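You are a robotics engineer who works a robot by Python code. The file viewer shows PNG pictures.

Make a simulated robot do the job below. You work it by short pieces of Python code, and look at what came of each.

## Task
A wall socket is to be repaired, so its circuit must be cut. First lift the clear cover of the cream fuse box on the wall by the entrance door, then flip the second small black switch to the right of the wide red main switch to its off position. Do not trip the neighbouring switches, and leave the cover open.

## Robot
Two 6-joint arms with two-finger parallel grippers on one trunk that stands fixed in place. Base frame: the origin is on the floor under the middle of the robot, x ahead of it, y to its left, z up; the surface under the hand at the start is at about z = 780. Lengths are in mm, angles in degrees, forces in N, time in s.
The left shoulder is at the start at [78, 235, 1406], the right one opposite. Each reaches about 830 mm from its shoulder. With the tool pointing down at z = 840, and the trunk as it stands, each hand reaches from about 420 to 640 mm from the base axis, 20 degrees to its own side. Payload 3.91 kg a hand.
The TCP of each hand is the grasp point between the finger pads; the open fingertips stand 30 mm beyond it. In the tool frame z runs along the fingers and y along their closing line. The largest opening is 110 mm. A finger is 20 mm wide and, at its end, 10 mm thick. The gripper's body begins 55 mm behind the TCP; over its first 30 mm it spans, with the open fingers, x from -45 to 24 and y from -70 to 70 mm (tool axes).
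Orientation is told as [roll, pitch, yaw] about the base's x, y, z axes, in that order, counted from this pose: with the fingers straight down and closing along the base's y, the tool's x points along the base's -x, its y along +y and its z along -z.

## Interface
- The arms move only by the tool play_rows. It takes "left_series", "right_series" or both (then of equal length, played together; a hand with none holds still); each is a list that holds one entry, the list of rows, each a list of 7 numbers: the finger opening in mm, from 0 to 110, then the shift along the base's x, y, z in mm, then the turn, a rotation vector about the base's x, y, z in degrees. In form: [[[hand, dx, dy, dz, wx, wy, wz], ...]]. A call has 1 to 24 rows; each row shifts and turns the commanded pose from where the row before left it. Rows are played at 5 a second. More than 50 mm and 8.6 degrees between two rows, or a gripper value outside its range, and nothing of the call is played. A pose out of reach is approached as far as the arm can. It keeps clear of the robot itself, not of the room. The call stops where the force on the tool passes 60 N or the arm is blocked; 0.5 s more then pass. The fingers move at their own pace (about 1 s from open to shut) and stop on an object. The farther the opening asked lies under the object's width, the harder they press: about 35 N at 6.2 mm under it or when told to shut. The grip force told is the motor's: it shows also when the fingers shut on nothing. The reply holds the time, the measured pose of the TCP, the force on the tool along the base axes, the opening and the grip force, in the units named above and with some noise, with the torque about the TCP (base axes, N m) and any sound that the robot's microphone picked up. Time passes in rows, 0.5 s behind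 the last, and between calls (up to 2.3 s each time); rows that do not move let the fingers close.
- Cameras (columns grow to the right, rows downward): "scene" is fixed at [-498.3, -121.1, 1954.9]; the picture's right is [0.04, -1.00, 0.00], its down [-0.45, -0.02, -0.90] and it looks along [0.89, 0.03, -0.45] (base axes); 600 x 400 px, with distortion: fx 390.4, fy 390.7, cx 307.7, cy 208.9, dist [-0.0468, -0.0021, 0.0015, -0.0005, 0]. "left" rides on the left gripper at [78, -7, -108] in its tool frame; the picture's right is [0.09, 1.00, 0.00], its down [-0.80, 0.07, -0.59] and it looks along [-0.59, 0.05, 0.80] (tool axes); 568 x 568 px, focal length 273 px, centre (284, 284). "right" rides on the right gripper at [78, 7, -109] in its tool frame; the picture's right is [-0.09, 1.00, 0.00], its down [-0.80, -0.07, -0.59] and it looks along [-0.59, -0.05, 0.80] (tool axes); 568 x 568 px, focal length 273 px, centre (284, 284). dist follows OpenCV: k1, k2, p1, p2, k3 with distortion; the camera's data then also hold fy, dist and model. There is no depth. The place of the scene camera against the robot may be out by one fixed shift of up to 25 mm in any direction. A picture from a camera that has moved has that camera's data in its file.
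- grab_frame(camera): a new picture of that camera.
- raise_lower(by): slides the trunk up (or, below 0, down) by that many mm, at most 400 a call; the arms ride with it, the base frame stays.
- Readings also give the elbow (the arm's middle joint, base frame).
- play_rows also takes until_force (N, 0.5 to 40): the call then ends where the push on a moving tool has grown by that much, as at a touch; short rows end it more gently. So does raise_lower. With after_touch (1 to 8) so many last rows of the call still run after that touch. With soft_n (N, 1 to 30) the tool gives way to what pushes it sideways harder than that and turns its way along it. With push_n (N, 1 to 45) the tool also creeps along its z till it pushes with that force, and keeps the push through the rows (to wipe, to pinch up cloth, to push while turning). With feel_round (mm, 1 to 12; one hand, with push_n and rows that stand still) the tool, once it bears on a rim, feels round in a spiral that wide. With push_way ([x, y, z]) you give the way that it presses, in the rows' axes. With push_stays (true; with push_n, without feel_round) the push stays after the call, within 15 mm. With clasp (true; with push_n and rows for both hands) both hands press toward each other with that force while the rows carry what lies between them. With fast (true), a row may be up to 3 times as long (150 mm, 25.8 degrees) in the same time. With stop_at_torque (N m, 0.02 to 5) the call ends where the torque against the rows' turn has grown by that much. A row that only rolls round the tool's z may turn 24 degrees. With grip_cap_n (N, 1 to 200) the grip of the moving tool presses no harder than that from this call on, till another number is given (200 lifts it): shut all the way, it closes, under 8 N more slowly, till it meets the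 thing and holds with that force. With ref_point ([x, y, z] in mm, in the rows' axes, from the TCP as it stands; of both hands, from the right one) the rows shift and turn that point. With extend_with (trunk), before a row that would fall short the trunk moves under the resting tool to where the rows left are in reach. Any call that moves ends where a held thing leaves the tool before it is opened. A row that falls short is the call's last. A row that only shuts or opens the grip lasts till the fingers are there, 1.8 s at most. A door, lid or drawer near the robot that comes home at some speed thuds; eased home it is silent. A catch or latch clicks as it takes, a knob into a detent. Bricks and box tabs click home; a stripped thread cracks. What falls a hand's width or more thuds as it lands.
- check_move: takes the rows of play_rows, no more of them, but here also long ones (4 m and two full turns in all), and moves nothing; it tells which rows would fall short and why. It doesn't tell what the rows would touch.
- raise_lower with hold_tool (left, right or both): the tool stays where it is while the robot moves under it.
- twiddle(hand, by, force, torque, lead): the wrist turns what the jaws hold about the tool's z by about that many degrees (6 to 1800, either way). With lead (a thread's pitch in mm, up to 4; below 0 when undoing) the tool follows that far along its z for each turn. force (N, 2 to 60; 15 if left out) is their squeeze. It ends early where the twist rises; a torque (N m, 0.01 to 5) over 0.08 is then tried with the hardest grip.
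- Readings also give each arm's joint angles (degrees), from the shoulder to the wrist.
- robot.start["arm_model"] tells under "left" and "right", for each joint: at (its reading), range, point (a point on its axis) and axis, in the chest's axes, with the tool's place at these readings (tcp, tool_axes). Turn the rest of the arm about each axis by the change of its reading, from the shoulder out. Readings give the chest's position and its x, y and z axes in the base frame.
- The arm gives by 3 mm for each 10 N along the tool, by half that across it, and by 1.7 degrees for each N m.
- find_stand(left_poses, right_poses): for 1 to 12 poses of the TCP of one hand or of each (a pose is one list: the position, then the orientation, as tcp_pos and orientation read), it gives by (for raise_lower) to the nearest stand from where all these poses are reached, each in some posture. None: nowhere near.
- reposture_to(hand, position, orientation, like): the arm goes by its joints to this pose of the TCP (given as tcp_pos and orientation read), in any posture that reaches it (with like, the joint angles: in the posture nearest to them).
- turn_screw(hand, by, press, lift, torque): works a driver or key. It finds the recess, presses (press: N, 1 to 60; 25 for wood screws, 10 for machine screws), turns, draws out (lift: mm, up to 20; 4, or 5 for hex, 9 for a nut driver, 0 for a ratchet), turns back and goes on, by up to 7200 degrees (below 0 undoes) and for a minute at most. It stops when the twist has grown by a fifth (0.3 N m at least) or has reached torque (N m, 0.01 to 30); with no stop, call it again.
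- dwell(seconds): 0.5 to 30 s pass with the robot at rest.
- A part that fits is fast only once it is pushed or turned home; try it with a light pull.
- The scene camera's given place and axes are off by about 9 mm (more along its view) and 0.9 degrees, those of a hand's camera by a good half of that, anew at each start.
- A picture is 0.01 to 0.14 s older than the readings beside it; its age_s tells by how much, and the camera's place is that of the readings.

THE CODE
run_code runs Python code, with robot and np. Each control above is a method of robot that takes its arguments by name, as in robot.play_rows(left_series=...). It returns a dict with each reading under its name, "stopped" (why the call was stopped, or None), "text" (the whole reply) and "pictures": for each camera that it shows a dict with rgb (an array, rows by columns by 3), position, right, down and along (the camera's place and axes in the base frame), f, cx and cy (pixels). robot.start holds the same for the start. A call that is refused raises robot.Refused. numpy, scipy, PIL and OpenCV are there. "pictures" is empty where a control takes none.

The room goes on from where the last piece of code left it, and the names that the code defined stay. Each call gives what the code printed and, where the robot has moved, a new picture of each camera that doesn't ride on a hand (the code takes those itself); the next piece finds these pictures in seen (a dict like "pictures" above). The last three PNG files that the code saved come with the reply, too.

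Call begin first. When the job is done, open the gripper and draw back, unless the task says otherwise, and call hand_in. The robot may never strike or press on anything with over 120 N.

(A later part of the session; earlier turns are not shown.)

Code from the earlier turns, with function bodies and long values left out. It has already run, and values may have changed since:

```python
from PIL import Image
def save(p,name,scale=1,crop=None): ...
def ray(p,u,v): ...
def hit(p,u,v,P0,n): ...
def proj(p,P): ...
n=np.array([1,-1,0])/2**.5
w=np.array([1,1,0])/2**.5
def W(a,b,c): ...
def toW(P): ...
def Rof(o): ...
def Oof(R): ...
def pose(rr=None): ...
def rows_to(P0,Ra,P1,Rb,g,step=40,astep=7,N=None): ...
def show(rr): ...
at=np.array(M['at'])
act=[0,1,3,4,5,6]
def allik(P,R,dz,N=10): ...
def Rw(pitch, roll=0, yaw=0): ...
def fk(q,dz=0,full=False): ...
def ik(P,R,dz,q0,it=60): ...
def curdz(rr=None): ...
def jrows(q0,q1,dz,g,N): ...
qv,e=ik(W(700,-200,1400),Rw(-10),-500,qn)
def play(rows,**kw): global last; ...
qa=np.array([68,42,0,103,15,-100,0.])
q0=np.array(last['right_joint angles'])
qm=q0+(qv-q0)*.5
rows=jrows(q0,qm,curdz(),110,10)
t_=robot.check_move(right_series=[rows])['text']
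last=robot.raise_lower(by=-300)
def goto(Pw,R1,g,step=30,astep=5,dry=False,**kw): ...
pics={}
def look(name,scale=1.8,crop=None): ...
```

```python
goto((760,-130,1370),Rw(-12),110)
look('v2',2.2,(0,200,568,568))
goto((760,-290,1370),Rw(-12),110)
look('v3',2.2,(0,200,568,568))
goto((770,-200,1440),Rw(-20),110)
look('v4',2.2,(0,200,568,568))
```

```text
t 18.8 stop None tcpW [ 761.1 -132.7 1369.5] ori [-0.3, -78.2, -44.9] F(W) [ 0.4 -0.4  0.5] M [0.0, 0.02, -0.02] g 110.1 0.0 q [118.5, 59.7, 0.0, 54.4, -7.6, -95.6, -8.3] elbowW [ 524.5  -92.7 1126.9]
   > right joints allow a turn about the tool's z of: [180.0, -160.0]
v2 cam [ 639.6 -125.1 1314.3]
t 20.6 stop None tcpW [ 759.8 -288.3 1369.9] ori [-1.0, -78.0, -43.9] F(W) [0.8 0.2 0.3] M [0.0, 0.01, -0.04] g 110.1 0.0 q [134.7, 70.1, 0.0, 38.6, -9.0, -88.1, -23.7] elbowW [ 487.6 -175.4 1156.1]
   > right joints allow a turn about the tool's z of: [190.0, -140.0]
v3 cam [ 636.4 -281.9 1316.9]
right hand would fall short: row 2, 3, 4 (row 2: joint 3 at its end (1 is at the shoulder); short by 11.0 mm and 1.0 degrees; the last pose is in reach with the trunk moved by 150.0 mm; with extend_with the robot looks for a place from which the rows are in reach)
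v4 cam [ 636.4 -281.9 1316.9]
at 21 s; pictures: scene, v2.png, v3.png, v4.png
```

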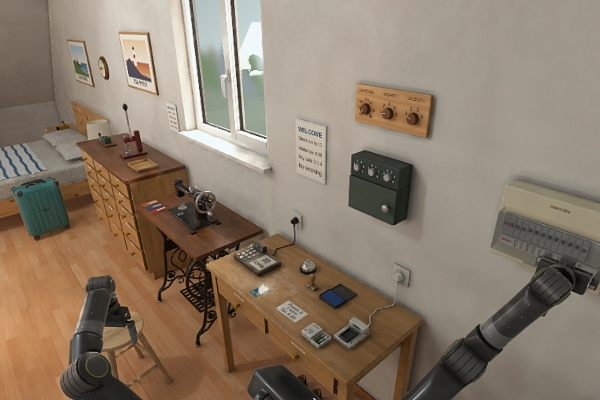

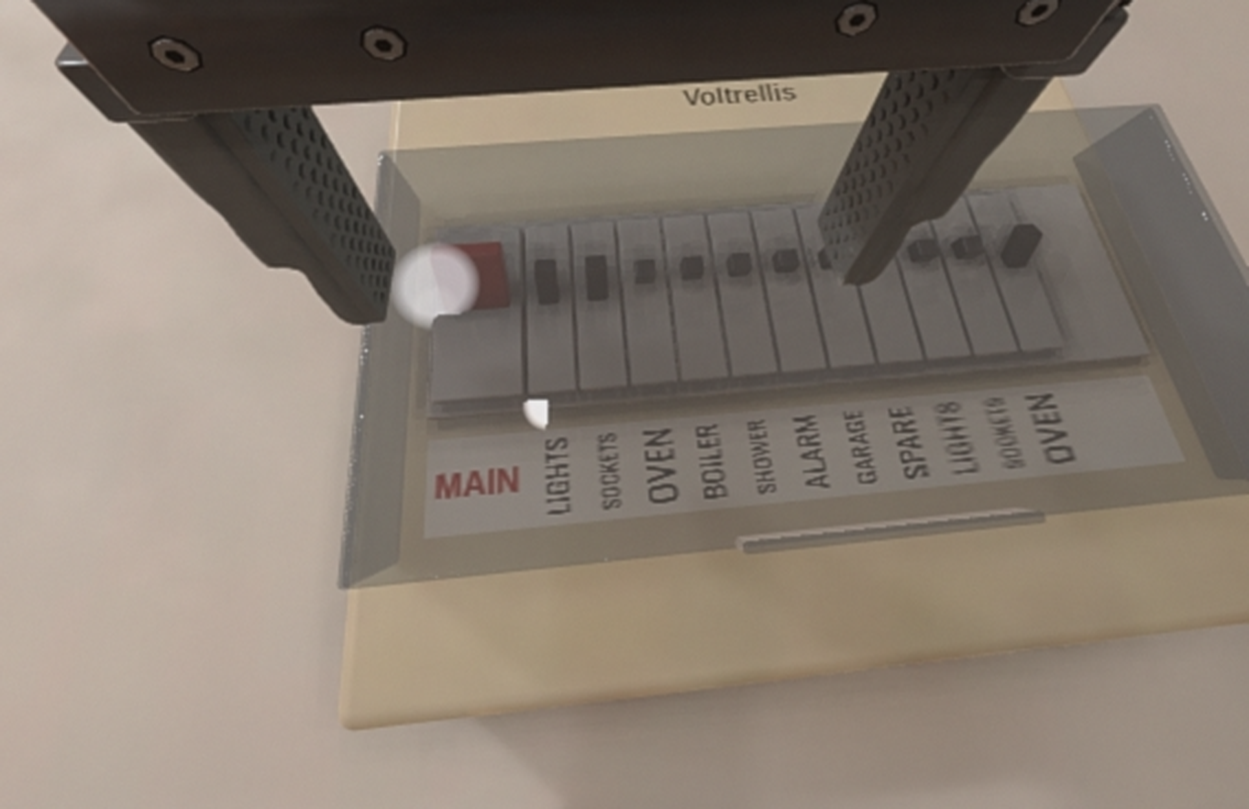

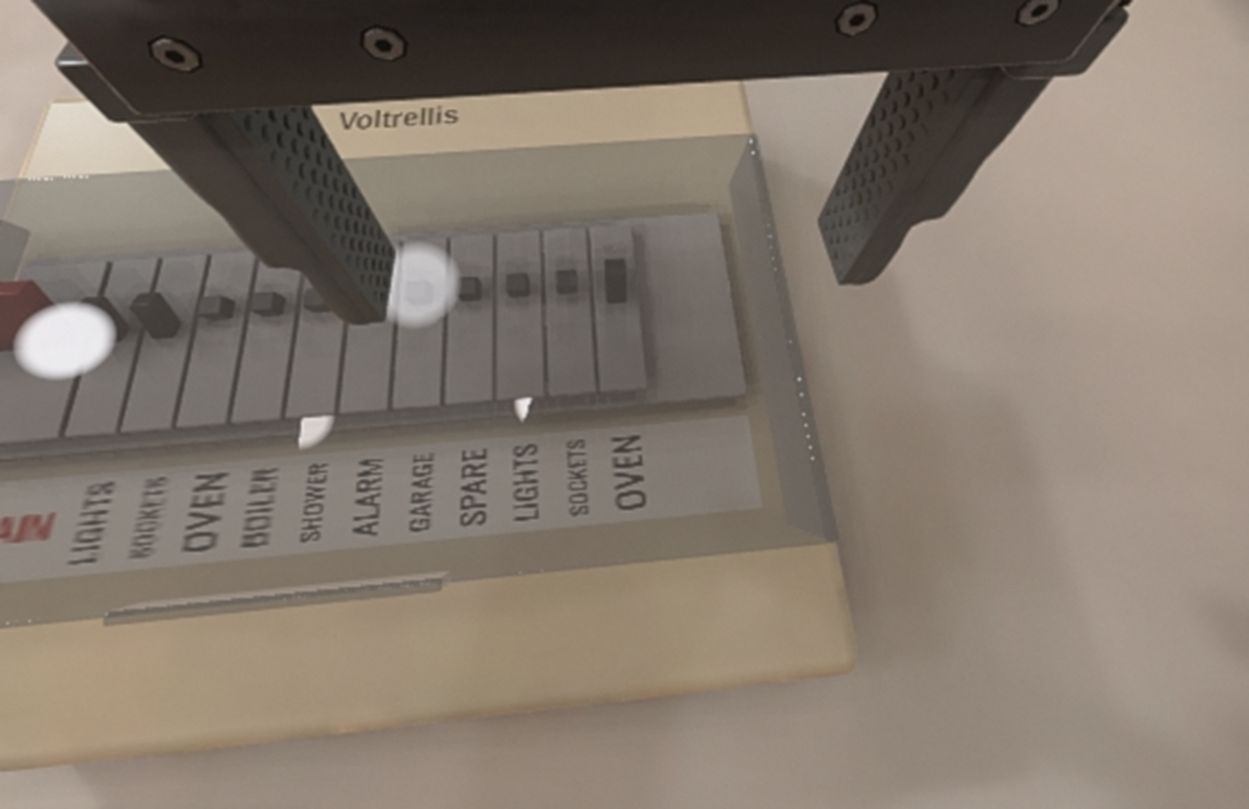

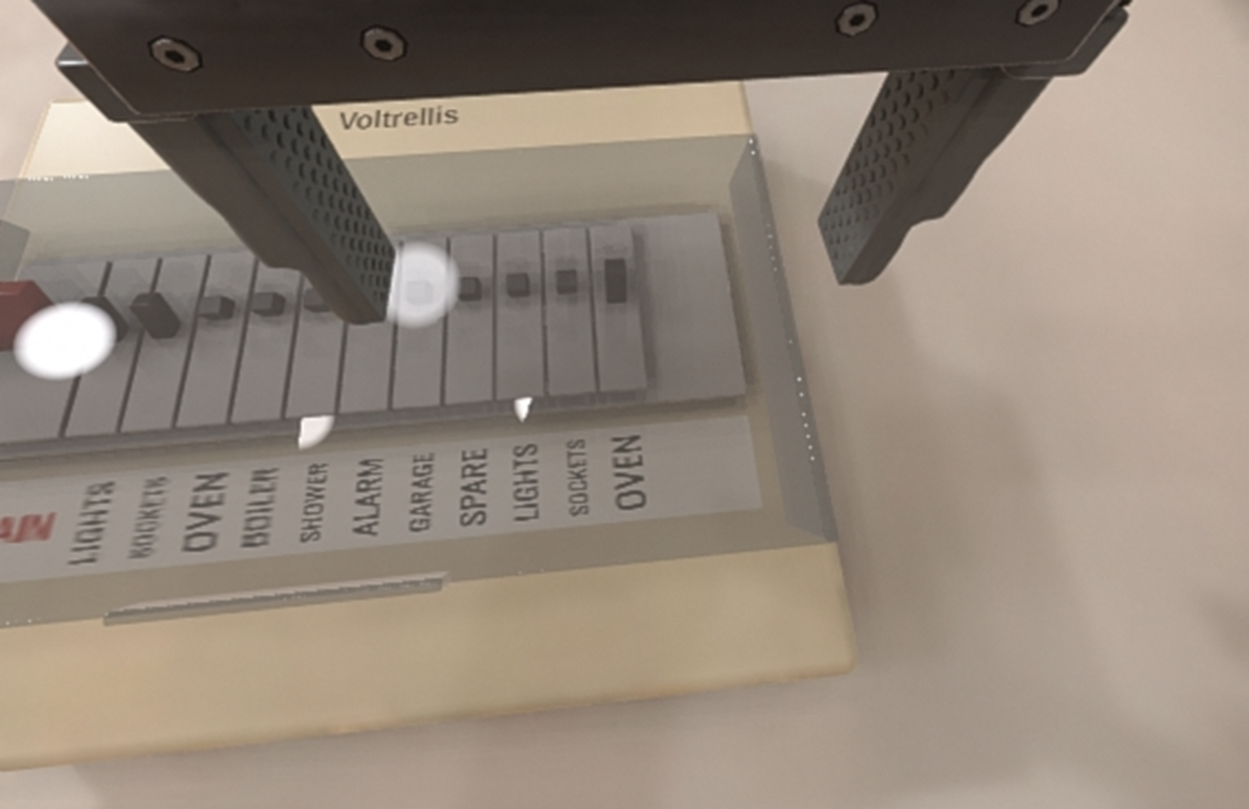

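```python
meta={'v1':(1.8,0,0),'v2':(2.2,0,200),'v3':(2.2,0,200)}
def rawuv(name,x,y):
    sc,x0,y0=meta[name];return 568-(x/sc+x0),568-(y/sc+y0)
def tri(obs):
    A=np.zeros((3,3));b=np.zeros(3);rs_=[]
    for nm,(x,y) in obs.items():
        o,d=ray(pics[nm],*rawuv(nm,x,y));Q=np.eye(3)-np.outer(d,d);A+=Q;b+=Q@o;rs_.append((o,Q))
    X=np.linalg.solve(A,b)
    return toW(X),np.array([np.linalg.norm(Q@(X-o)) for o,Q in rs_])
O=dict(
cTL={'v1':(212,620),'v2':(381,152)},
cTR={'v1':(768,574),'v2':(1157,104),'v3':(755,134)},
cBL={'v1':(152,951),'v2':(340,588)},
cBR={'v1':(866,863),'v3':(836,542)},
lipL={'v1':(422,927),'v2':(742,551),'v3':(104,624)},
lipR={'v1':(629,903),'v2':(1045,520),'v3':(442,589)},
boxBR={'v1':(861,945),'v3':(855,668)},
sideTRback={'v1':(731,598),'v2':(1075,160),'v3':(729,187)},
sideBRback={'v1':(811,847),'v2':(1218,477),'v3':(788,523)},
sideBLback={'v1':(216,917),'v2':(398,563)},
labTR={'v1':(766,768),'v2':(1149,376),'v3':(747,417)},
labBR={'v1':(785,834),'v2':(1185,461),'v3':(761,508)},
logo={'v1':(493,550),'v2':(739,96),'v3':(398,118)},
sw2tip={'v1':(364,692),'v2':(595,260),'v3':(146,298)},
sw2base={'v1':(367,717),'v2':(598,298),'v3':(168,335)},
sw11tip={'v1':(675,664),'v2':(1028,229),'v3':(615,263)},
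sw3tip={'v1':(402,697),'v2':(645,272),'v3':(211,309)},
gap12bot={'v1':(349,787),'v2':(577,390),'v3':(121,431)},
gap23bot={'v1':(387,784),'v2':(628,386),'v3':(176,427)},
gap12top={'v1':(354,659),'v2':(570,226),'v3':(160,259)},
)
for k,v in O.items(): print(k,*tri(v))
```

```text
cTL [ 826.6  -52.6 1418.5] [0.1 0.1]
cTR [ 829.2 -341.6 1419.8] [1.  0.7 1.1]
cBL [ 823.4  -54.  1290.5] [0.2 0.2]
cBR [ 827.8 -341.6 1290.6] [0.1 0.1]
lipL [ 814.1 -156.9 1290.5] [0.9 0.7 0.3]
lipR [ 815.5 -236.8 1290.3] [0.8 0.5 0.3]
boxBR [ 875.3 -354.6 1249.2] [0. 0.]
sideTRback [ 872.2 -339.4 1418.4] [0.4 0.7 0.7]
sideBRback [ 872.3 -341.1 1290.7] [2.1 1.  1.2]
sideBLback [ 870.8  -53.7 1289.6] [0.3 0.3]
labTR [ 873.7 -332.1 1326.2] [0.6 0.3 0.4]
labBR [ 874.  -332.2 1296.4] [0.8 0.5 0.3]
logo [ 871.6 -195.6 1462.2] [0.7 1.1 1.3]
sw2tip [ 844.2 -124.6 1379.7] [0.5 0.5 0.5]
sw2base [ 858.5 -124.1 1369.4] [0.8 0.4 0.9]
sw11tip [ 847.3 -287.  1380.2] [0.6 0.5 1. ]
sw3tip [ 852.1 -142.4 1376.3] [0.4 0.6 0.5]
gap12bot [ 859.8 -115.3 1338. ] [0.6 0.4 0.9]
gap23bot [ 860.1 -133.4 1337.7] [1.  0.6 0.9]
gap12top [ 858.3 -115.4 1398.9] [0.2 0.7 0.5]
at 21 s; pictures: none, as the robot has not moved
```

```python
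def tcp_for(tipW,pit,xo=-10,zo=30,yo=0,yaw=0):
    R=Rw(pit,0,yaw);return toW(W(*tipW)-R@np.array([xo,yo,zo]))
def arc(H,p0,th):
    d=np.array(p0)-H;c,s_=np.cos(np.radians(th)),np.sin(np.radians(th))
    return np.array(H)+np.array([c*d[0]+s_*d[1],-s_*d[0]+c*d[1]])
print(arc(np.array([872,1419]),(829,1290),90))
ww=-180
for dz in (-500,-540,-580,-620):
  print('dz',dz)
  q=np.array([90,77,0,62,17,-40,5.])
  for tip,pit in [((790,1260),35),((840,1275),35),((840,1300),35)]+[(arc(np.array(H),(836,1302),th),35) for H in ((872,1419),(826,1419)) for th in (20,45,70,90,110,130)]:
    T=tcp_for((tip[0],ww,tip[1]),pit)
    q1,e=ik(W(*T),Rw(pit),dz,q)
    if e<1:q=q1
    print('  ',np.array(tip),q1[act].round(0),round(e,1),'elbow',toW(fk(q1,dz,True)[2][3]).round(0))
```

```text
[ 743. 1462.]
dz -500
   [ 790 1260] [ 37.  98. 100.  -8. -42.  76.] 134.4 elbow [ 497. -316.  979.]
   [ 840 1275] [ 18. 112.  84. -13. -39. 102.] 41.8 elbow [ 458. -331. 1043.]
   [ 840 1300] [ 28. 107.  81.  -6. -36.  87.] 2.6 elbow [ 469. -332. 1020.]
   [ 798.2 1321.4] [ 49.  97.  88.   8. -41.  54.] 40.4 elbow [ 505. -305.  984.]
   [ 763.8 1361.7] [ 50. 104.  89.  14. -45.  54.] 16.5 elbow [ 479. -326. 1012.]
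   [ 749.7 1412.8] [ 77.  87.  84.  18. -52.  21.] 0.0 elbow [ 536. -251.  999.]
   [ 755. 1455.] [ 94.  77.  75.  15. -53.   3.] 0.0 elbow [ 552. -188. 1032.]
   [ 774.4 1492.8] [107.  70.  61.  12. -48.  -8.] 0.0 elbow [ 544. -146. 1075.]
   [ 805.5 1521.8] [120.  65.  41.   9. -38. -18.] 0.0 elbow [ 520. -126. 1124.]
   [ 795.4 1305.6] [ 41. 101.  91.   3. -41.  66.] 68.2 elbow [ 489. -321.  996.]
   [ 750.3 1329.2] [ 41. 111.  98.  13. -45.  66.] 92.0 elbow [ 450. -340. 1041.]
   [ 719.5 1369.6] [ 43. 117.  96.  20. -47.  64.] 46.4 elbow [ 427. -348. 1062.]
   [ 709. 1409.] [ 73.  94.  92.  21. -58.  28.] 0.0 elbow [ 514. -285. 1004.]
   [ 712.6 1449.6] [ 91.  80.  84.  17. -61.   8.] 0.0 elbow [ 547. -208. 1026.]
   [ 729.9 1486.5] [104.  72.  72.  13. -57.  -4.] 0.0 elbow [ 547. -161. 1062.]
dz -540
   [ 790 1260] [ 48.  95.  93.   7. -44.  54.] 72.0 elbow [ 510. -300.  936.]
   [ 840 1275] [ 42.  99.  80.   1. -35.  65.] 0.1 elbow [ 497. -314.  946.]
   [ 840 1300] [ 57.  91.  76.   9. -35.  43.] 0.0 elbow [ 525. -279.  931.]
   [ 798.2 1321.4] [ 56.  96.  83.  13. -41.  44.] 0.1 elbow [ 508. -300.  949.]
   [ 763.8 1361.7] [ 73.  89.  83.  18. -49.  25.] 0.0 elbow [ 532. -261.  954.]
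   [ 749.7 1412.8] [ 93.  78.  76.  16. -54.   5.] 0.0 elbow [ 551. -193.  989.]
   [ 755. 1455.] [107.  70.  65.  12. -52.  -7.] 0.0 elbow [ 544. -149. 1034.]
   [ 774.4 1492.8] [120.  64.  47.   7. -44. -17.] 0.0 elbow [ 520. -124. 1085.]
   [ 805.5 1521.8] [145.  60.   7.  -2. -21. -27.] 1.2 elbow [ 446. -142. 1165.]
   [ 795.4 1305.6] [ 41. 106.  85.   8. -40.  66.] 3.3 elbow [ 471. -331.  979.]
   [ 750.3 1329.2] [ 40. 114.  90.  15. -44.  67.] 15.4 elbow [ 439. -343. 1013.]
   [ 719.5 1369.6] [ 74.  92.  90.  20. -56.  26.] 0.1 elbow [ 520. -277.  962.]
   [ 709. 1409.] [ 91.  81.  85.  17. -61.   8.] 0.0 elbow [ 546. -210.  986.]
   [ 712.6 1449.6] [105.  72.  75.  12. -60.  -4.] 0.0 elbow [ 546. -160. 1025.]
   [ 729.9 1486.5] [115.  66.  61.   8. -55. -12.] 0.0 elbow [ 530. -130. 1067.]
dz -580
   [ 790 1260] [ 43. 105.  87.   8. -41.  64.] 23.8 elbow [ 477. -328.  932.]
   [ 840 1275] [ 64.  87.  74.  11. -35.  33.] 0.0 elbow [ 537. -260.  892.]
   [ 840 1300] [ 74.  82.  70.  15. -36.  20.] 0.1 elbow [ 550. -228.  903.]
   [ 798.2 1321.4] [ 77.  84.  76.  16. -44.  19.] 0.0 elbow [ 545. -235.  913.]
   [ 763.8 1361.7] [ 90.  79.  76.  16. -51.   7.] 0.0 elbow [ 551. -201.  940.]
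   [ 749.7 1412.8] [106.  70.  66.  12. -53.  -6.] 0.0 elbow [ 545. -152.  991.]
   [ 755. 1455.] [119.  64.  52.   7. -48. -15.] 0.0 elbow [ 522. -124. 1042.]
   [ 774.4 1492.8] [136.  59.  26.  -0. -34. -23.] 0.0 elbow [ 472. -122. 1104.]
   [ 805.5 1521.8] [135.  57.  27.   6. -33. -30.] 53.3 elbow [ 472. -108. 1105.]
   [ 795.4 1305.6] [ 69.  88.  79.  16. -43.  27.] 0.0 elbow [ 534. -261.  906.]
   [ 750.3 1329.2] [ 75.  88.  85.  18. -52.  23.] 0.0 elbow [ 533. -257.  918.]
   [ 719.5 1369.6] [ 91.  80.  83.  17. -59.   8.] 0.0 elbow [ 548. -206.  946.]
   [ 709. 1409.] [104.  72.  76.  12. -61.  -3.] 0.0 elbow [ 546. -161.  985.]
   [ 712.6 1449.6] [116.  66.  64.   7. -58. -12.] 0.0 elbow [ 529. -128. 1029.]
   [ 729.9 1486.5] [128.  61.  47.   2. -49. -19.] 0.0 elbow [ 499. -114. 1075.]
dz -620
   [ 790 1260] [ 65.  91.  82.  15. -44.  32.] 0.0 elbow [ 525. -275.  866.]
   [ 840 1275] [ 80.  80.  67.  16. -37.  13.] 0.0 elbow [ 554. -211.  874.]
   [ 840 1300] [ 89.  76.  61.  16. -37.   4.] 0.0 elbow [ 557. -184.  896.]
   [ 798.2 1321.4] [ 92.  76.  68.  16. -45.   3.] 0.0 elbow [ 554. -185.  905.]
   [ 763.8 1361.7] [103.  72.  66.  13. -51.  -5.] 0.0 elbow [ 548. -158.  940.]
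   [ 749.7 1412.8] [118.  65.  55.   7. -50. -15.] 0.0 elbow [ 524. -125.  998.]
   [ 755. 1455.] [133.  60.  35.   0. -40. -22.] 0.0 elbow [ 481. -117. 1055.]
   [ 774.4 1492.8] [153.  56.   2.  -7. -22. -29.] 53.1 elbow [ 409. -143. 1112.]
   [ 805.5 1521.8] [152.  54.   2.  -1. -21. -36.] 108.1 elbow [ 410. -131. 1113.]
   [ 795.4 1305.6] [ 86.  79.  72.  16. -45.   9.] 0.1 elbow [ 553. -205.  890.]
   [ 750.3 1329.2] [ 92.  78.  77.  16. -54.   6.] 0.0 elbow [ 551. -197.  906.]
   [ 719.5 1369.6] [104.  72.  74.  12. -59.  -4.] 0.0 elbow [ 546. -159.  945.]
   [ 709. 1409.] [116.  66.  65.   7. -59. -12.] 0.0 elbow [ 529. -129.  989.]
   [ 712.6 1449.6] [128.  60.  51.   2. -52. -18.] 0.0 elbow [ 498. -112. 1036.]
   [ 729.9 1486.5] [144.  56.  24.  -7. -37. -22.] 0.0 elbow [ 441. -122. 1091.]
at 21 s; pictures: none, as the robot has not moved
```

```python
goto((750,-180,1365),Rw(0),20)
last=robot.raise_lower(by=-115);show(last);print(curdz())
T=tcp_for((795,ww,1268),33);print(T)
goto(T,Rw(33),0)
look('v5',1.8)
```

```text
t 21.9 stop None tcpW [ 749.  -178.8 1365.1] ori [123.7, -89.7, -168.9] F(W) [-0.7 -0.8  0. ] M [-0.01, 0.01, 0.02] g 20.1 0.1 q [107.4, 70.1, 0.0, 69.0, 7.2, -91.2, -5.4] elbowW [ 542.8 -150.1 1074.6]
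   > right joints allow a turn about the tool's z of: [170.0, -160.0]
t 23.8 stop None tcpW [ 748.5 -179.3 1251.2] ori [105.3, -89.8, -150.3] F(W) [-0.7  0.1 -0.2] M [-0.01, 0.0, 0.03] g 20.1 0.1 q [108.1, 69.8, 0.0, 68.3, 6.9, -91.0, -5.9] elbowW [ 541.9 -146.1  963.4]
-616.1999999999999
[ 775.3 -180.  1243.3]
t 25.8 stop None tcpW [ 775.8 -181.7 1243.9] ori [-179.7, -57.0, 134.6] F(W) [ 0.2 -0.2  0.1] M [0.05, 0.0, -0.02] g 0.3 25.8 q [70.4, 88.5, 0.0, 80.0, 17.6, -46.5, 25.3] elbowW [ 534.9 -260.5  873.8]
   > right joints allow a turn about the tool's z of: [140.0, -190.0]
v5 cam [ 726.9 -175.6 1119.9]
at 26 s; pictures: scene, v5.png
```

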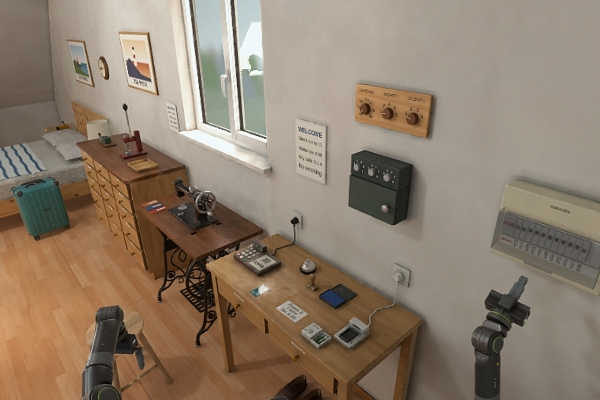

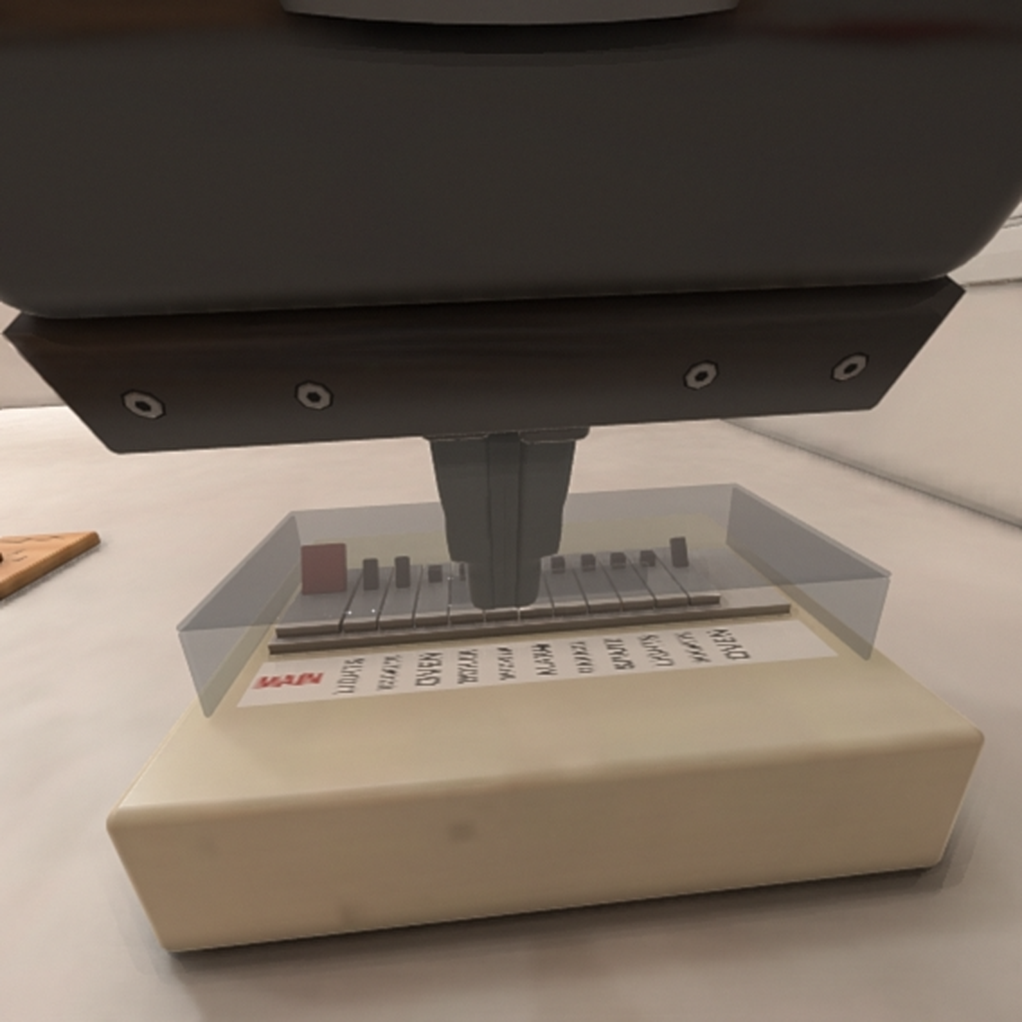

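```python
meta['v5']=(1.8,0,0)
O['cTL']['v5']=(291,512);O['cTR']['v5']=(736,484);O['cBL']['v5']=(177,630);O['cBR']['v5']=(891,574)
O['sideBRback']['v5']=(868,658);O['sideBLback']['v5']=(205,716);O['sw2tip']['v5']=(402,559);O['sw2base']['v5']=(403,587);O['sw3tip']['v5']=(435,568)
O['sw11tip']['v5']=(678,540);O['labBR']['v5']=(838,654);O['labTR']['v5']=(795,619);O['gap12bot']['v5']=(378,622);O['gap23bot']['v5']=(415,619)
for k,v in O.items(): print(k,*tri(v))
def disp(name,Pb):
    sc,x0,y0=meta[name];u,v=proj(pics[name],Pb);return np.array([(568-u-x0)*sc,(568-v-y0)*sc])
P,R=pose()
for c in ([10,10,30],[10,-10,30],[-10,10,30],[10,0,30],[7,0,30],[10,0,0],[24,70,-55],[24,-70,-55]): print(c,disp('v5',P+R@np.array(c)))
Image.open('v5.png').crop((260,420,760,720)).resize((1250,750),Image.LANCZOS).save('c.png')
```

```text
cTL [ 830.3  -51.4 1420. ] [0.9 0.6 1. ]
cTR [ 830.9 -342.4 1420.4] [1.2 0.1 1.4 0.6]
cBL [ 830.   -51.9 1289.7] [1.5 0.5 1.9]
cBR [ 830.  -342.3 1290.4] [0.6 0.  0.6]
lipL [ 814.1 -156.9 1290.5] [0.9 0.7 0.3]
lipR [ 815.5 -236.8 1290.3] [0.8 0.5 0.3]
boxBR [ 875.3 -354.6 1249.2] [0. 0.]
sideTRback [ 872.2 -339.4 1418.4] [0.4 0.7 0.7]
sideBRback [ 872.4 -341.2 1290.7] [2.1 1.  1.3 0. ]
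sideBLback [ 872.3  -53.3 1289.4] [0.4 0.4 0.4]
labTR [ 874.  -331.8 1326.4] [1.  0.2 0.4 1.3]
labBR [ 873.7 -332.  1296.5] [0.9 0.4 0.2 0.3]
logo [ 871.6 -195.6 1462.2] [0.7 1.1 1.3]
sw2tip [ 848.5 -123.9 1380.5] [0.3 0.4 2.4 2. ]
sw2base [ 861.4 -124.  1369.8] [1.4 0.4 1.5 2. ]
sw11tip [ 849.8 -287.9 1380.6] [0.7 0.4 1.6 0.8]
sw3tip [ 854.5 -142.5 1376.7] [0.1 0.2 1.7 1.8]
gap12bot [ 862.9 -115.1 1338. ] [0.8 0.3 2.  2.4]
gap23bot [ 862.8 -133.6 1337.8] [0.8 0.7 2.1 2.5]
gap12top [ 858.3 -115.4 1398.9] [0.2 0.7 0.5]
[10, 10, 30] [479.6 604. ]
[10, -10, 30] [544.1 598.9]
[-10, 10, 30] [476.7 549. ]
[10, 0, 30] [512.  601.4]
[7, 0, 30] [511.1 592.7]
[10, 0, 0] [512.2 549.9]
[24, 70, -55] [ 41.6 466.1]
[24, -70, -55] [956.2 409.6]
at 26 s; pictures: c.png
```

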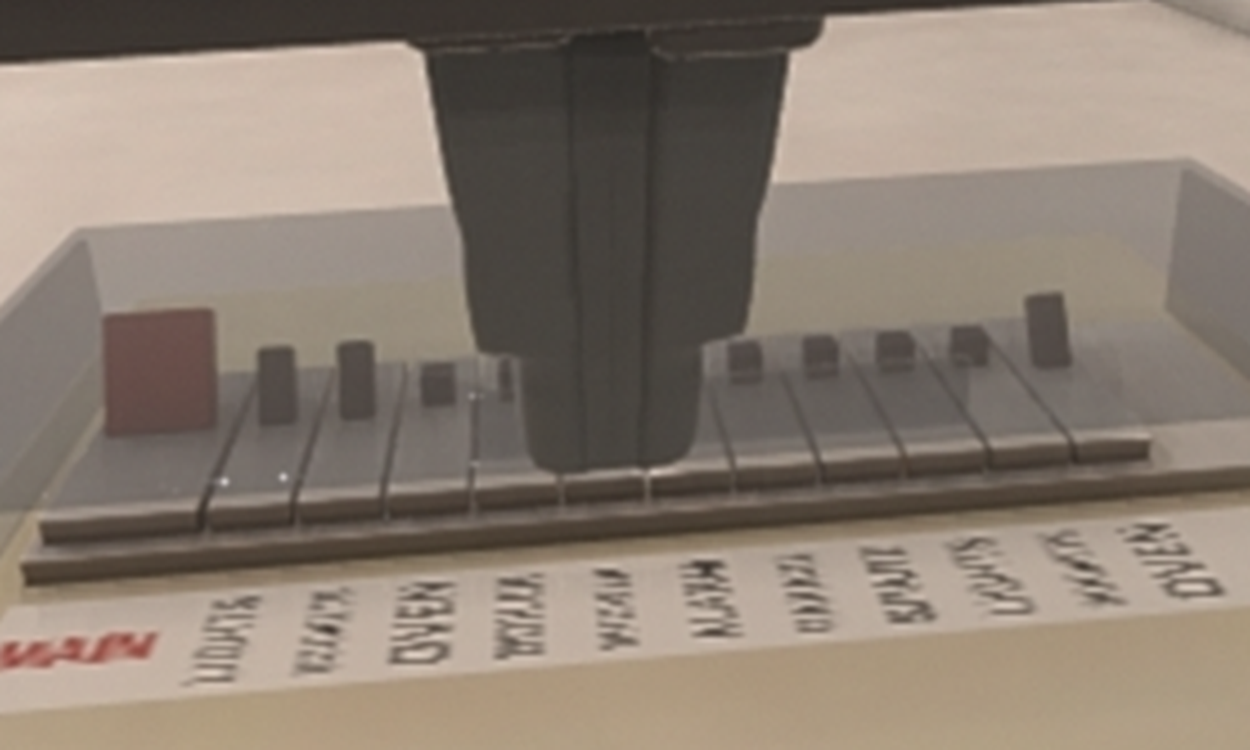

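```python
def tipW(xo=-10,yo=0,zo=30):
    P,R=pose();return toW(P+R@np.array([xo,yo,zo]))
goto(tcp_for((847,ww,1278),33),Rw(33),0,step=10,until_force=5)
print(tipW())
goto(tcp_for((847,ww,1302),33),Rw(33),0,step=2,until_force=2.5)
print(tipW())
look('v6',1.8);meta['v6']=(1.8,0,0)
```

```text
t 29.2 stop None tcpW [ 826.6 -179.  1251.6] ori [-179.7, -57.2, 135.0] F(W) [ 0.3  0.4 -0.3] M [0.01, -0.01, 0.0] g 0.3 24.8 q [81.7, 79.2, 0.0, 65.7, 17.3, -38.9, 10.1] elbowW [ 556.2 -205.5  880.5]
   > right joints allow a turn about the tool's z of: [160.0, -180.0]
[ 846.4 -178.9 1276.3]
t 32.1 stop None tcpW [ 829.4 -178.5 1277.8] ori [179.8, -56.8, 135.0] F(W) [-0.2  0.2 -0.2] M [-0.01, 0.01, -0.01] g 0.3 25.5 q [90.9, 75.0, 0.0, 59.6, 15.9, -38.4, 1.7] elbowW [ 558.9 -177.1  906.1]
   > right joints allow a turn about the tool's z of: [170.0, -170.0]
[ 849.1 -178.6 1302.6]
v6 cam [ 782.  -171.8 1153.3]
at 32 s; pictures: scene, v6.png
```

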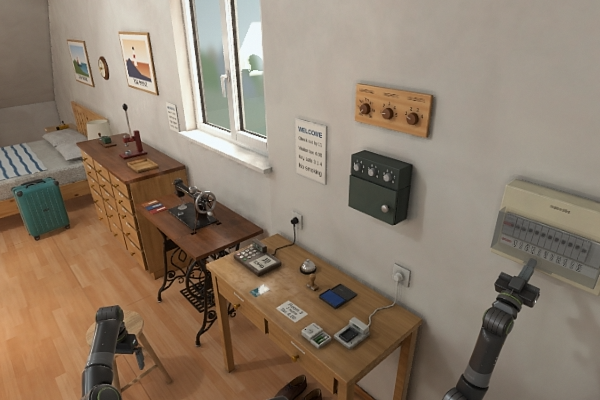

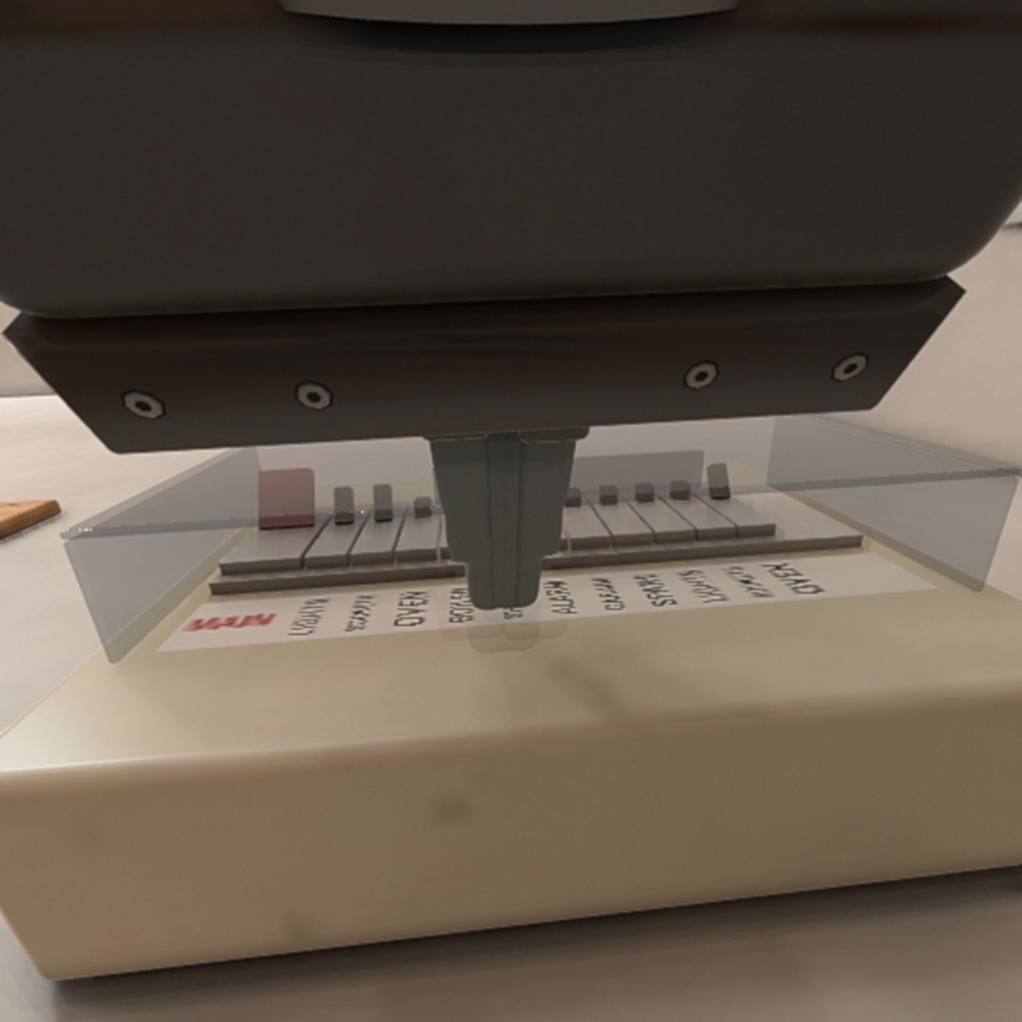

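```python
goto(tcp_for((832,ww,1309),33),Rw(33),0,step=3,until_force=8)
print(tipW())
if last['stopped'] is None:
    goto(tcp_for((806,ww,1320),33),Rw(33),0,step=4,until_force=8)
    print(tipW())
look('v7',1.8);meta['v7']=(1.8,0,0)
```

```text
t 33.9 stop None tcpW [ 812.3 -180.3 1284.7] ori [179.8, -56.8, 135.0] F(W) [ 0.4  0.4 -0.1] M [0.01, -0.01, -0.01] g 0.3 25.8 q [90.8, 76.0, 0.0, 63.1, 16.1, -41.7, 2.7] elbowW [ 559.8 -185.5  904.5]
   > right joints allow a turn about the tool's z of: [170.0, -170.0]
[ 832.  -180.4 1309.5]
t 35.8 stop None tcpW [ 785.2 -179.3 1293.1] ori [-179.6, -57.4, 135.0] F(W) [ 0.6 -0.4 -0.1] M [0.01, 0.03, 0.03] g 0.3 25.7 q [92.3, 76.4, 0.0, 67.3, 16.7, -47.4, 2.0] elbowW [ 553.7 -186.6  911.2]
   > right joints allow a turn about the tool's z of: [170.0, -170.0]
[ 805.1 -179.1 1317.7]
v7 cam [ 735.6 -175.4 1171.3]
at 36 s; pictures: scene, v7.png
```

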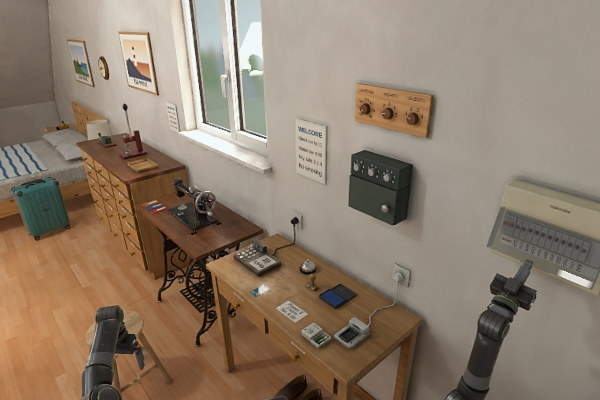

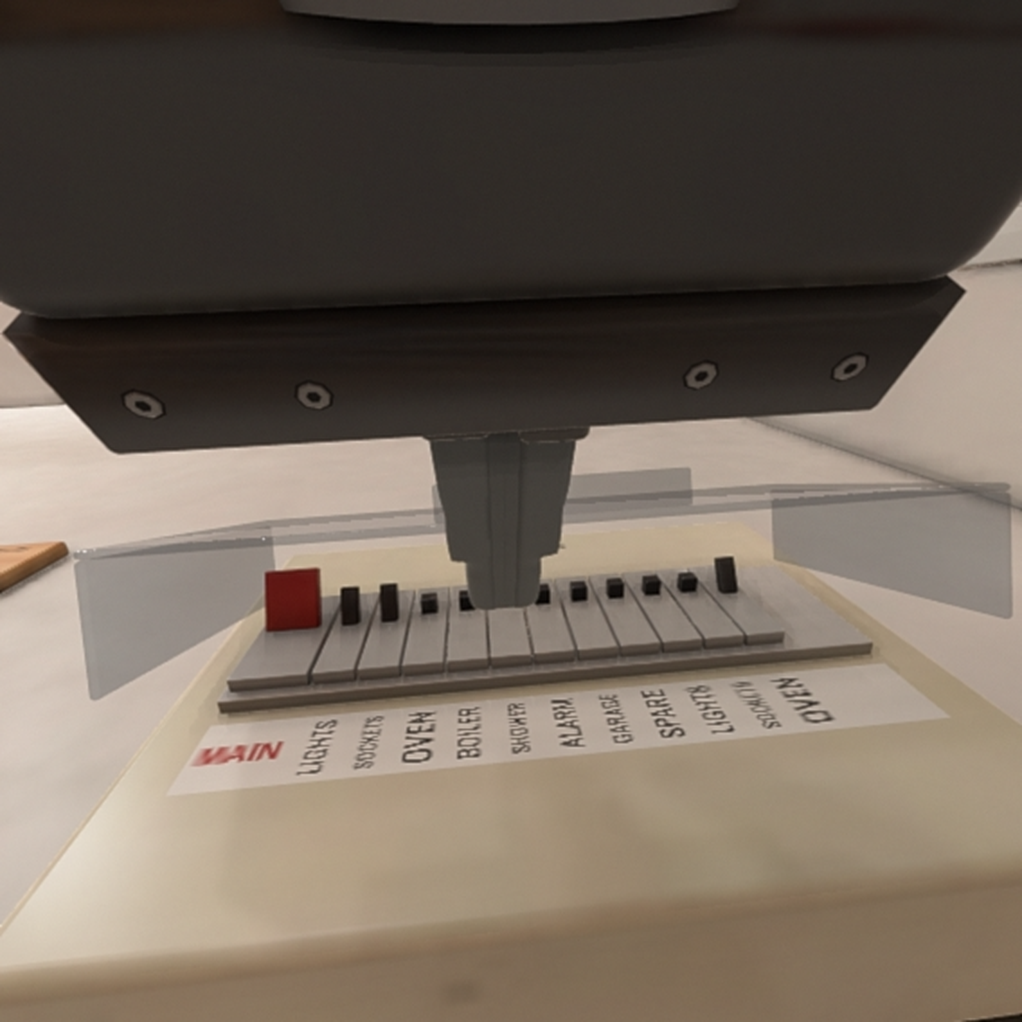

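```python
def onw(name,x,y,wv): return toW(hit(pics[name],*rawuv(name,x,y),W(0,wv,0),w))
def onn(name,x,y,nv): return toW(hit(pics[name],*rawuv(name,x,y),W(nv,0,0),n))
for nm,L,Rr in (('v5',[(177,630),(205,716),(291,512),(301,560)],[(891,574),(868,658),(736,484),(727,541)]),('v6',[(61,534),(113,663)],[(1021,470),(984,592),(772,482)]),('v7',[(73,554),(93,699),(270,521),(276,572)],[(1011,484),(1011,617),(772,486),(775,559)])):
    print(nm,[onw(nm,*p_,-52) for p_ in L]);print(nm,[onw(nm,*p_,-342) for p_ in Rr])
save(seen['scene'],'s.png',5,(460,160,600,320))
```

```text
v5 [array([ 832.2,  -52. , 1292.4]), array([ 874.5,  -52. , 1291.9]), array([ 831. ,  -52. , 1420.9]), array([ 864.6,  -52. , 1420.3])]
v5 [array([ 830.4, -342. , 1290.8]), array([ 873.1, -342. , 1291.5]), array([ 831.4, -342. , 1420.1]), array([ 873.9, -342. , 1422.8])]
v6 [array([ 830.4,  -52. , 1290.6]), array([ 874.7,  -52. , 1290.8])]
v6 [array([ 831.4, -342. , 1291.2]), array([ 874.9, -342. , 1290.3]), array([ 873.9, -342. , 1418.8])]
v7 [array([ 792.9,  -52. , 1311.3]), array([ 835.3,  -52. , 1298.2]), array([ 833.6,  -52. , 1437.5]), array([ 861.9,  -52. , 1429.5])]
v7 [array([ 792.5, -342. , 1308.9]), array([ 833.9, -342. , 1296.1]), array([ 833.8, -342. , 1433.5]), array([ 874.9, -342. , 1420.3])]
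at 36 s; pictures: s.png
```

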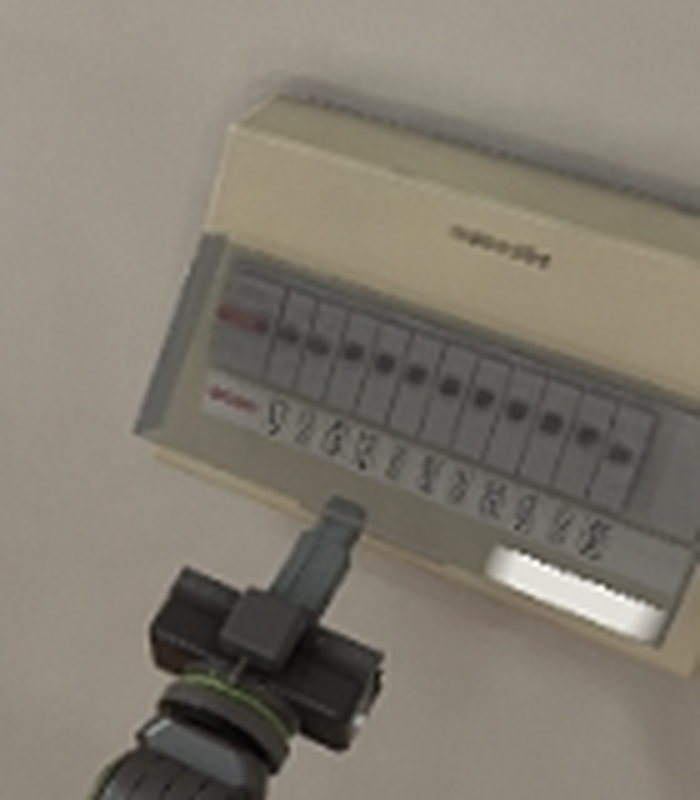

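```python
H=np.array([874.,1420.])
def ctip(th,u=39,v=112):
    t=np.radians(th);return H+u*np.array([-np.cos(t),np.sin(t)])+v*np.array([-np.sin(t),-np.cos(t)])
def path(poses,g,**kw):
    P,R=pose();rows=[]
    for Pw,R1 in poses:
        rows+=rows_to(P,R,W(*Pw),R1,g,40,7);P,R=W(*Pw),R1
    t_=robot.check_move(right_series=[rows])['text']
    if 'every row' not in t_: print(t_);return None
    return play(rows,**kw)
def cpose(th,pit=33,u=39,v=112):
    t=ctip(th,u,v);return tcp_for((t[0],ww,t[1]),pit),Rw(pit)
path([cpose(th,33,min(39,34+(th-18)*.25),max(112,118-(th-18)*.4)) for th in np.arange(21,61,3)],0,until_force=8)
print(tipW())
look('v8',1.5);meta['v8']=(1.5,0,0)
save(seen['scene'],'s.png',5,(460,160,600,320))
```

```text
t 40.0 stop None tcpW [ 738.9 -179.8 1375. ] ori [179.7, -57.2, 134.9] F(W) [0.9 0.1 0.3] M [0.05, 0.03, 0.03] g 0.3 25.3 q [115.3, 66.2, 0.0, 57.8, 7.8, -52.9, -12.3] elbowW [ 532.  -133.4  992.1]
   > right joints allow a turn about the tool's z of: [180.0, -160.0]
[ 758.7 -180.  1399.7]
v8 cam [ 687.9 -174.1 1250.5]
at 40 s; pictures: scene, v8.png, s.png
```

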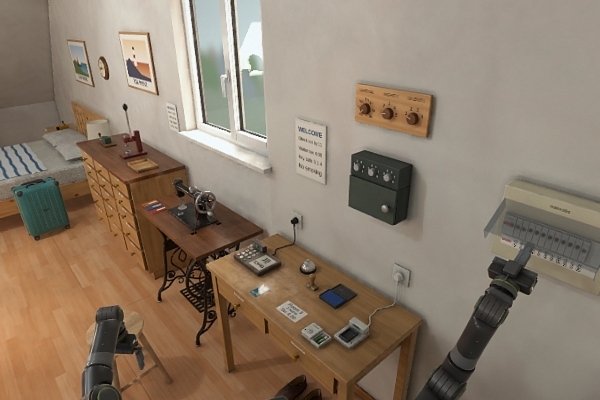

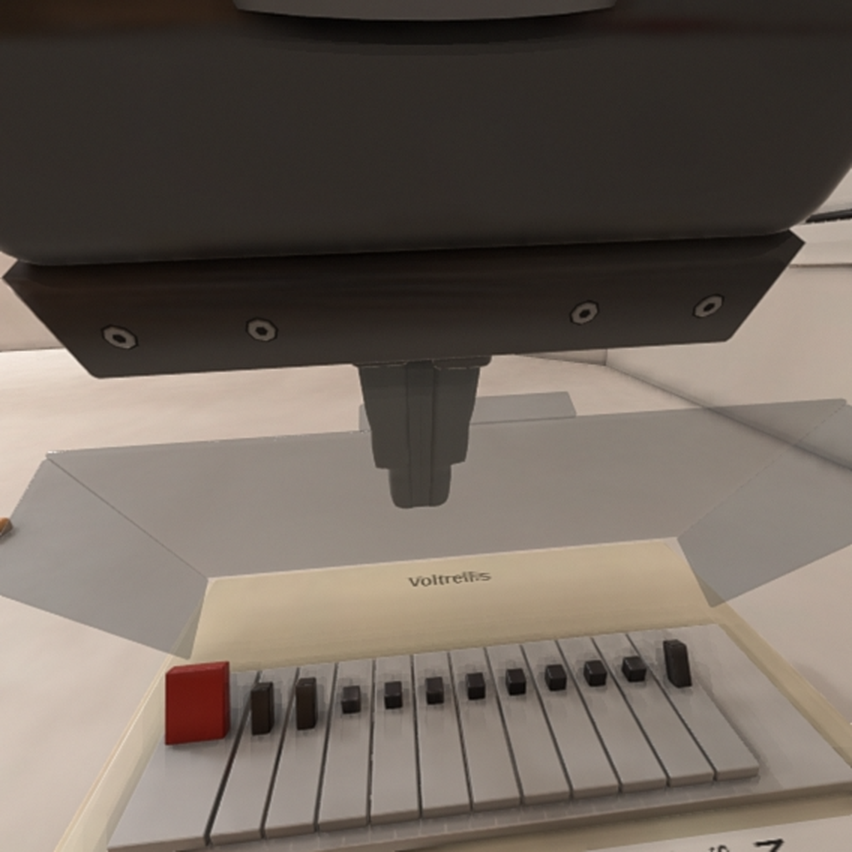

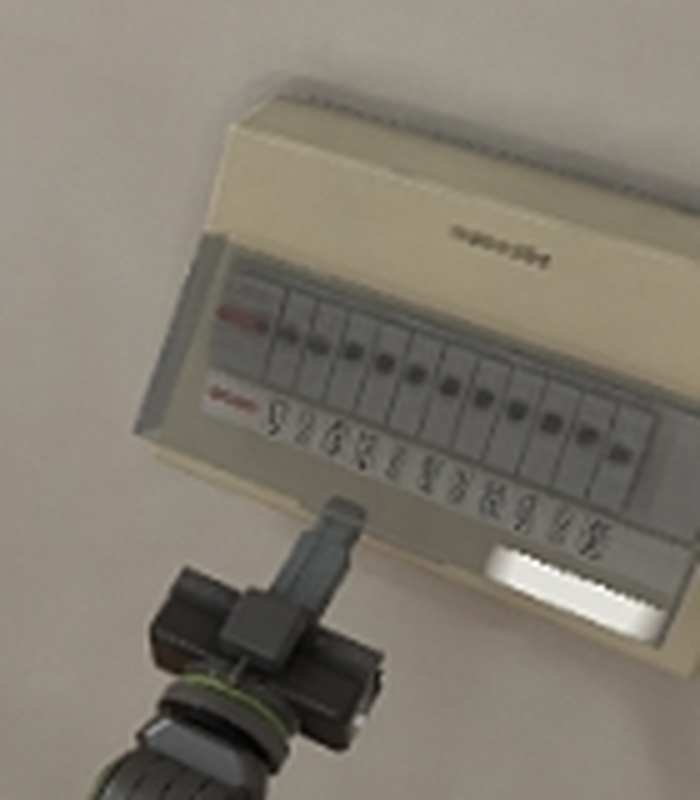

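```python
last=robot.raise_lower(by=110,hold_tool='right');show(last);print(curdz(),tipW())
path([cpose(th,33,39,110) for th in np.arange(63,88,3)],0,until_force=4)
print(tipW())
look('v9',1.5);meta['v9']=(1.5,0,0)
def scn(name='s.png'):
    p=robot.grab_frame(camera='scene')['pictures']['scene'];save(p,name,5,(450,140,600,310));return p
ps=scn()
```

```text
t 42.4 stop None tcpW [ 739.  -179.7 1374.9] ori [179.8, -57.1, 135.0] F(W) [-0.1 -0.1 -0.6] M [-0.03, -0.01, 0.0] g 0.3 25.4 q [77.4, 87.3, 0.0, 83.8, 19.0, -54.1, 20.0] elbowW [ 536.7 -249.5  994. ]
-506.79999999999995 [ 758.8 -179.8 1399.6]
t 45.1 stop None tcpW [ 743.  -181.  1426.5] ori [179.8, -57.1, 134.9] F(W) [-0.3  0.8 -1.2] M [-0.02, 0.0, -0.01] g 0.3 25.3 q [97.7, 75.1, 0.0, 72.1, 14.5, -55.3, 0.2] elbowW [ 551.  -178.  1037.4]
   > right joints allow a turn about the tool's z of: [170.0, -170.0]
[ 762.8 -181.2 1451.2]
v9 cam [ 693.5 -175.4 1304.6]
at 45 s; pictures: scene, v9.png, s.png
```

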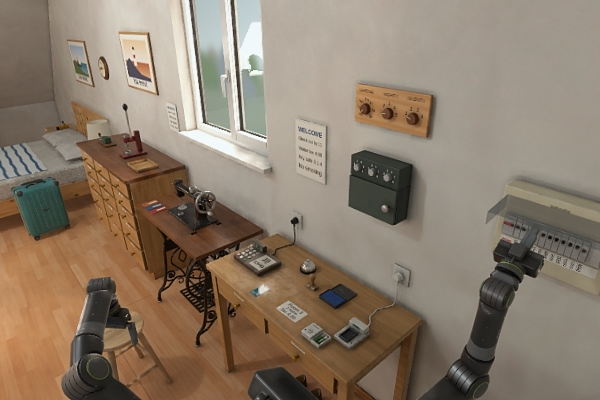

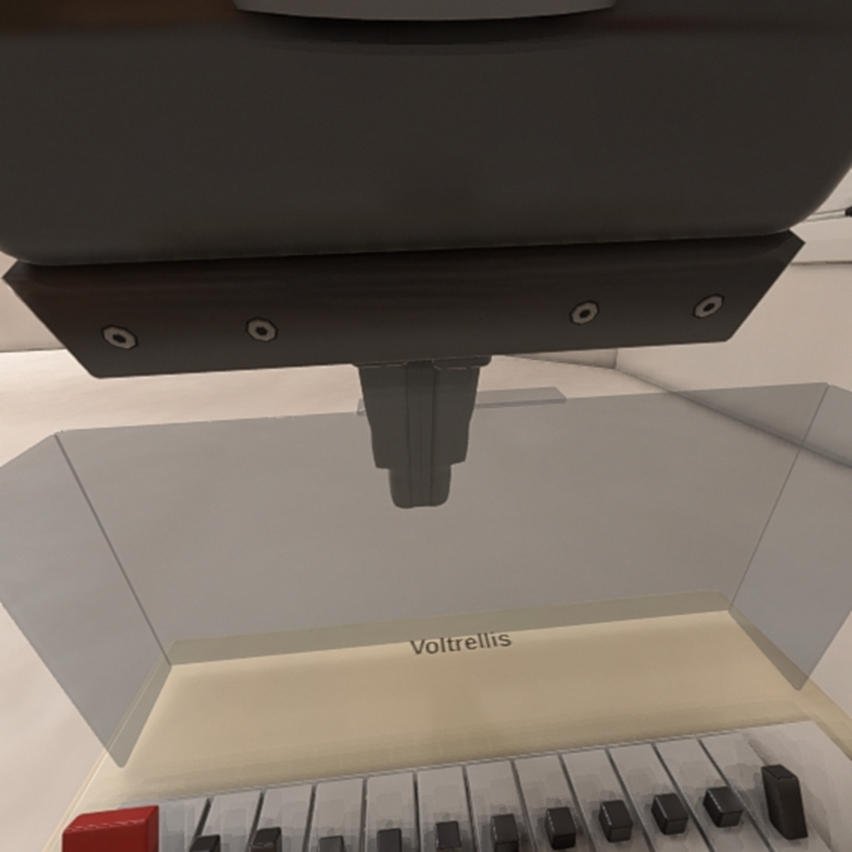

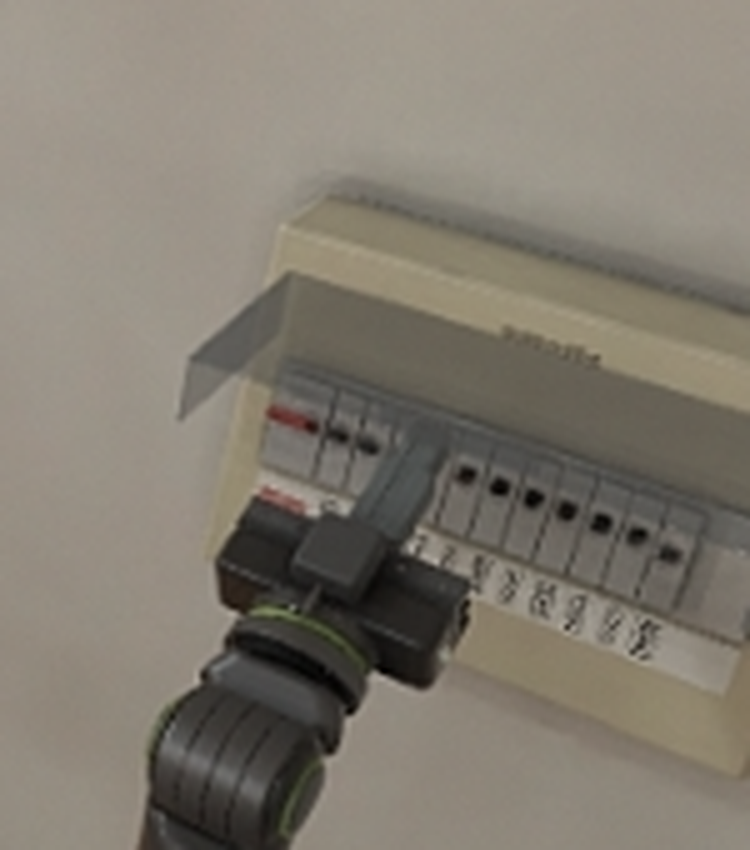

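```python
print(onw('v9',57,432,-52),onw('v9',828,382,-342),onw('v9',171,664,-52),onw('v9',729,609,-342))
path([cpose(th,33,39,110) for th in np.arange(88.5,106,1.5)],0,until_force=3)
print(tipW())
look('v10',1.5);meta['v10']=(1.5,0,0)
ps=scn()
```

```text
[ 741.3  -52.  1450.1] [ 740.9 -342.  1448.3] [ 870.6  -52.  1462.9] [ 869.2 -342.  1462.4]
t 48.0 stop stopped in row 12 (right hand): the force on the tool changed by as much as was asked; the commanded pose now lies on the row's line, as far along as the tool got tcpW [ 753.6 -180.9 1456.8] ori [180.0, -57.2, 135.4] F(W) [-0.1  1.2 -1.4] M [0.02, 0.02, -0.02] g 0.3 25.6 q [108.1, 69.7, 0.0, 61.6, 11.9, -51.9, -8.5] elbowW [ 544.3 -148.6 1070.6]
   > right joints allow a turn about the tool's z of: [180.0, -160.0]
   > stopped in row 12 (right hand): the force on the tool changed by as much as was asked; the commanded pose now lies on the row's line, as far along as the tool got
[ 773.4 -180.8 1481.5]
v10 cam [ 703.1 -174.9 1334.1]
at 48 s; pictures: scene, v10.png, s.png
```

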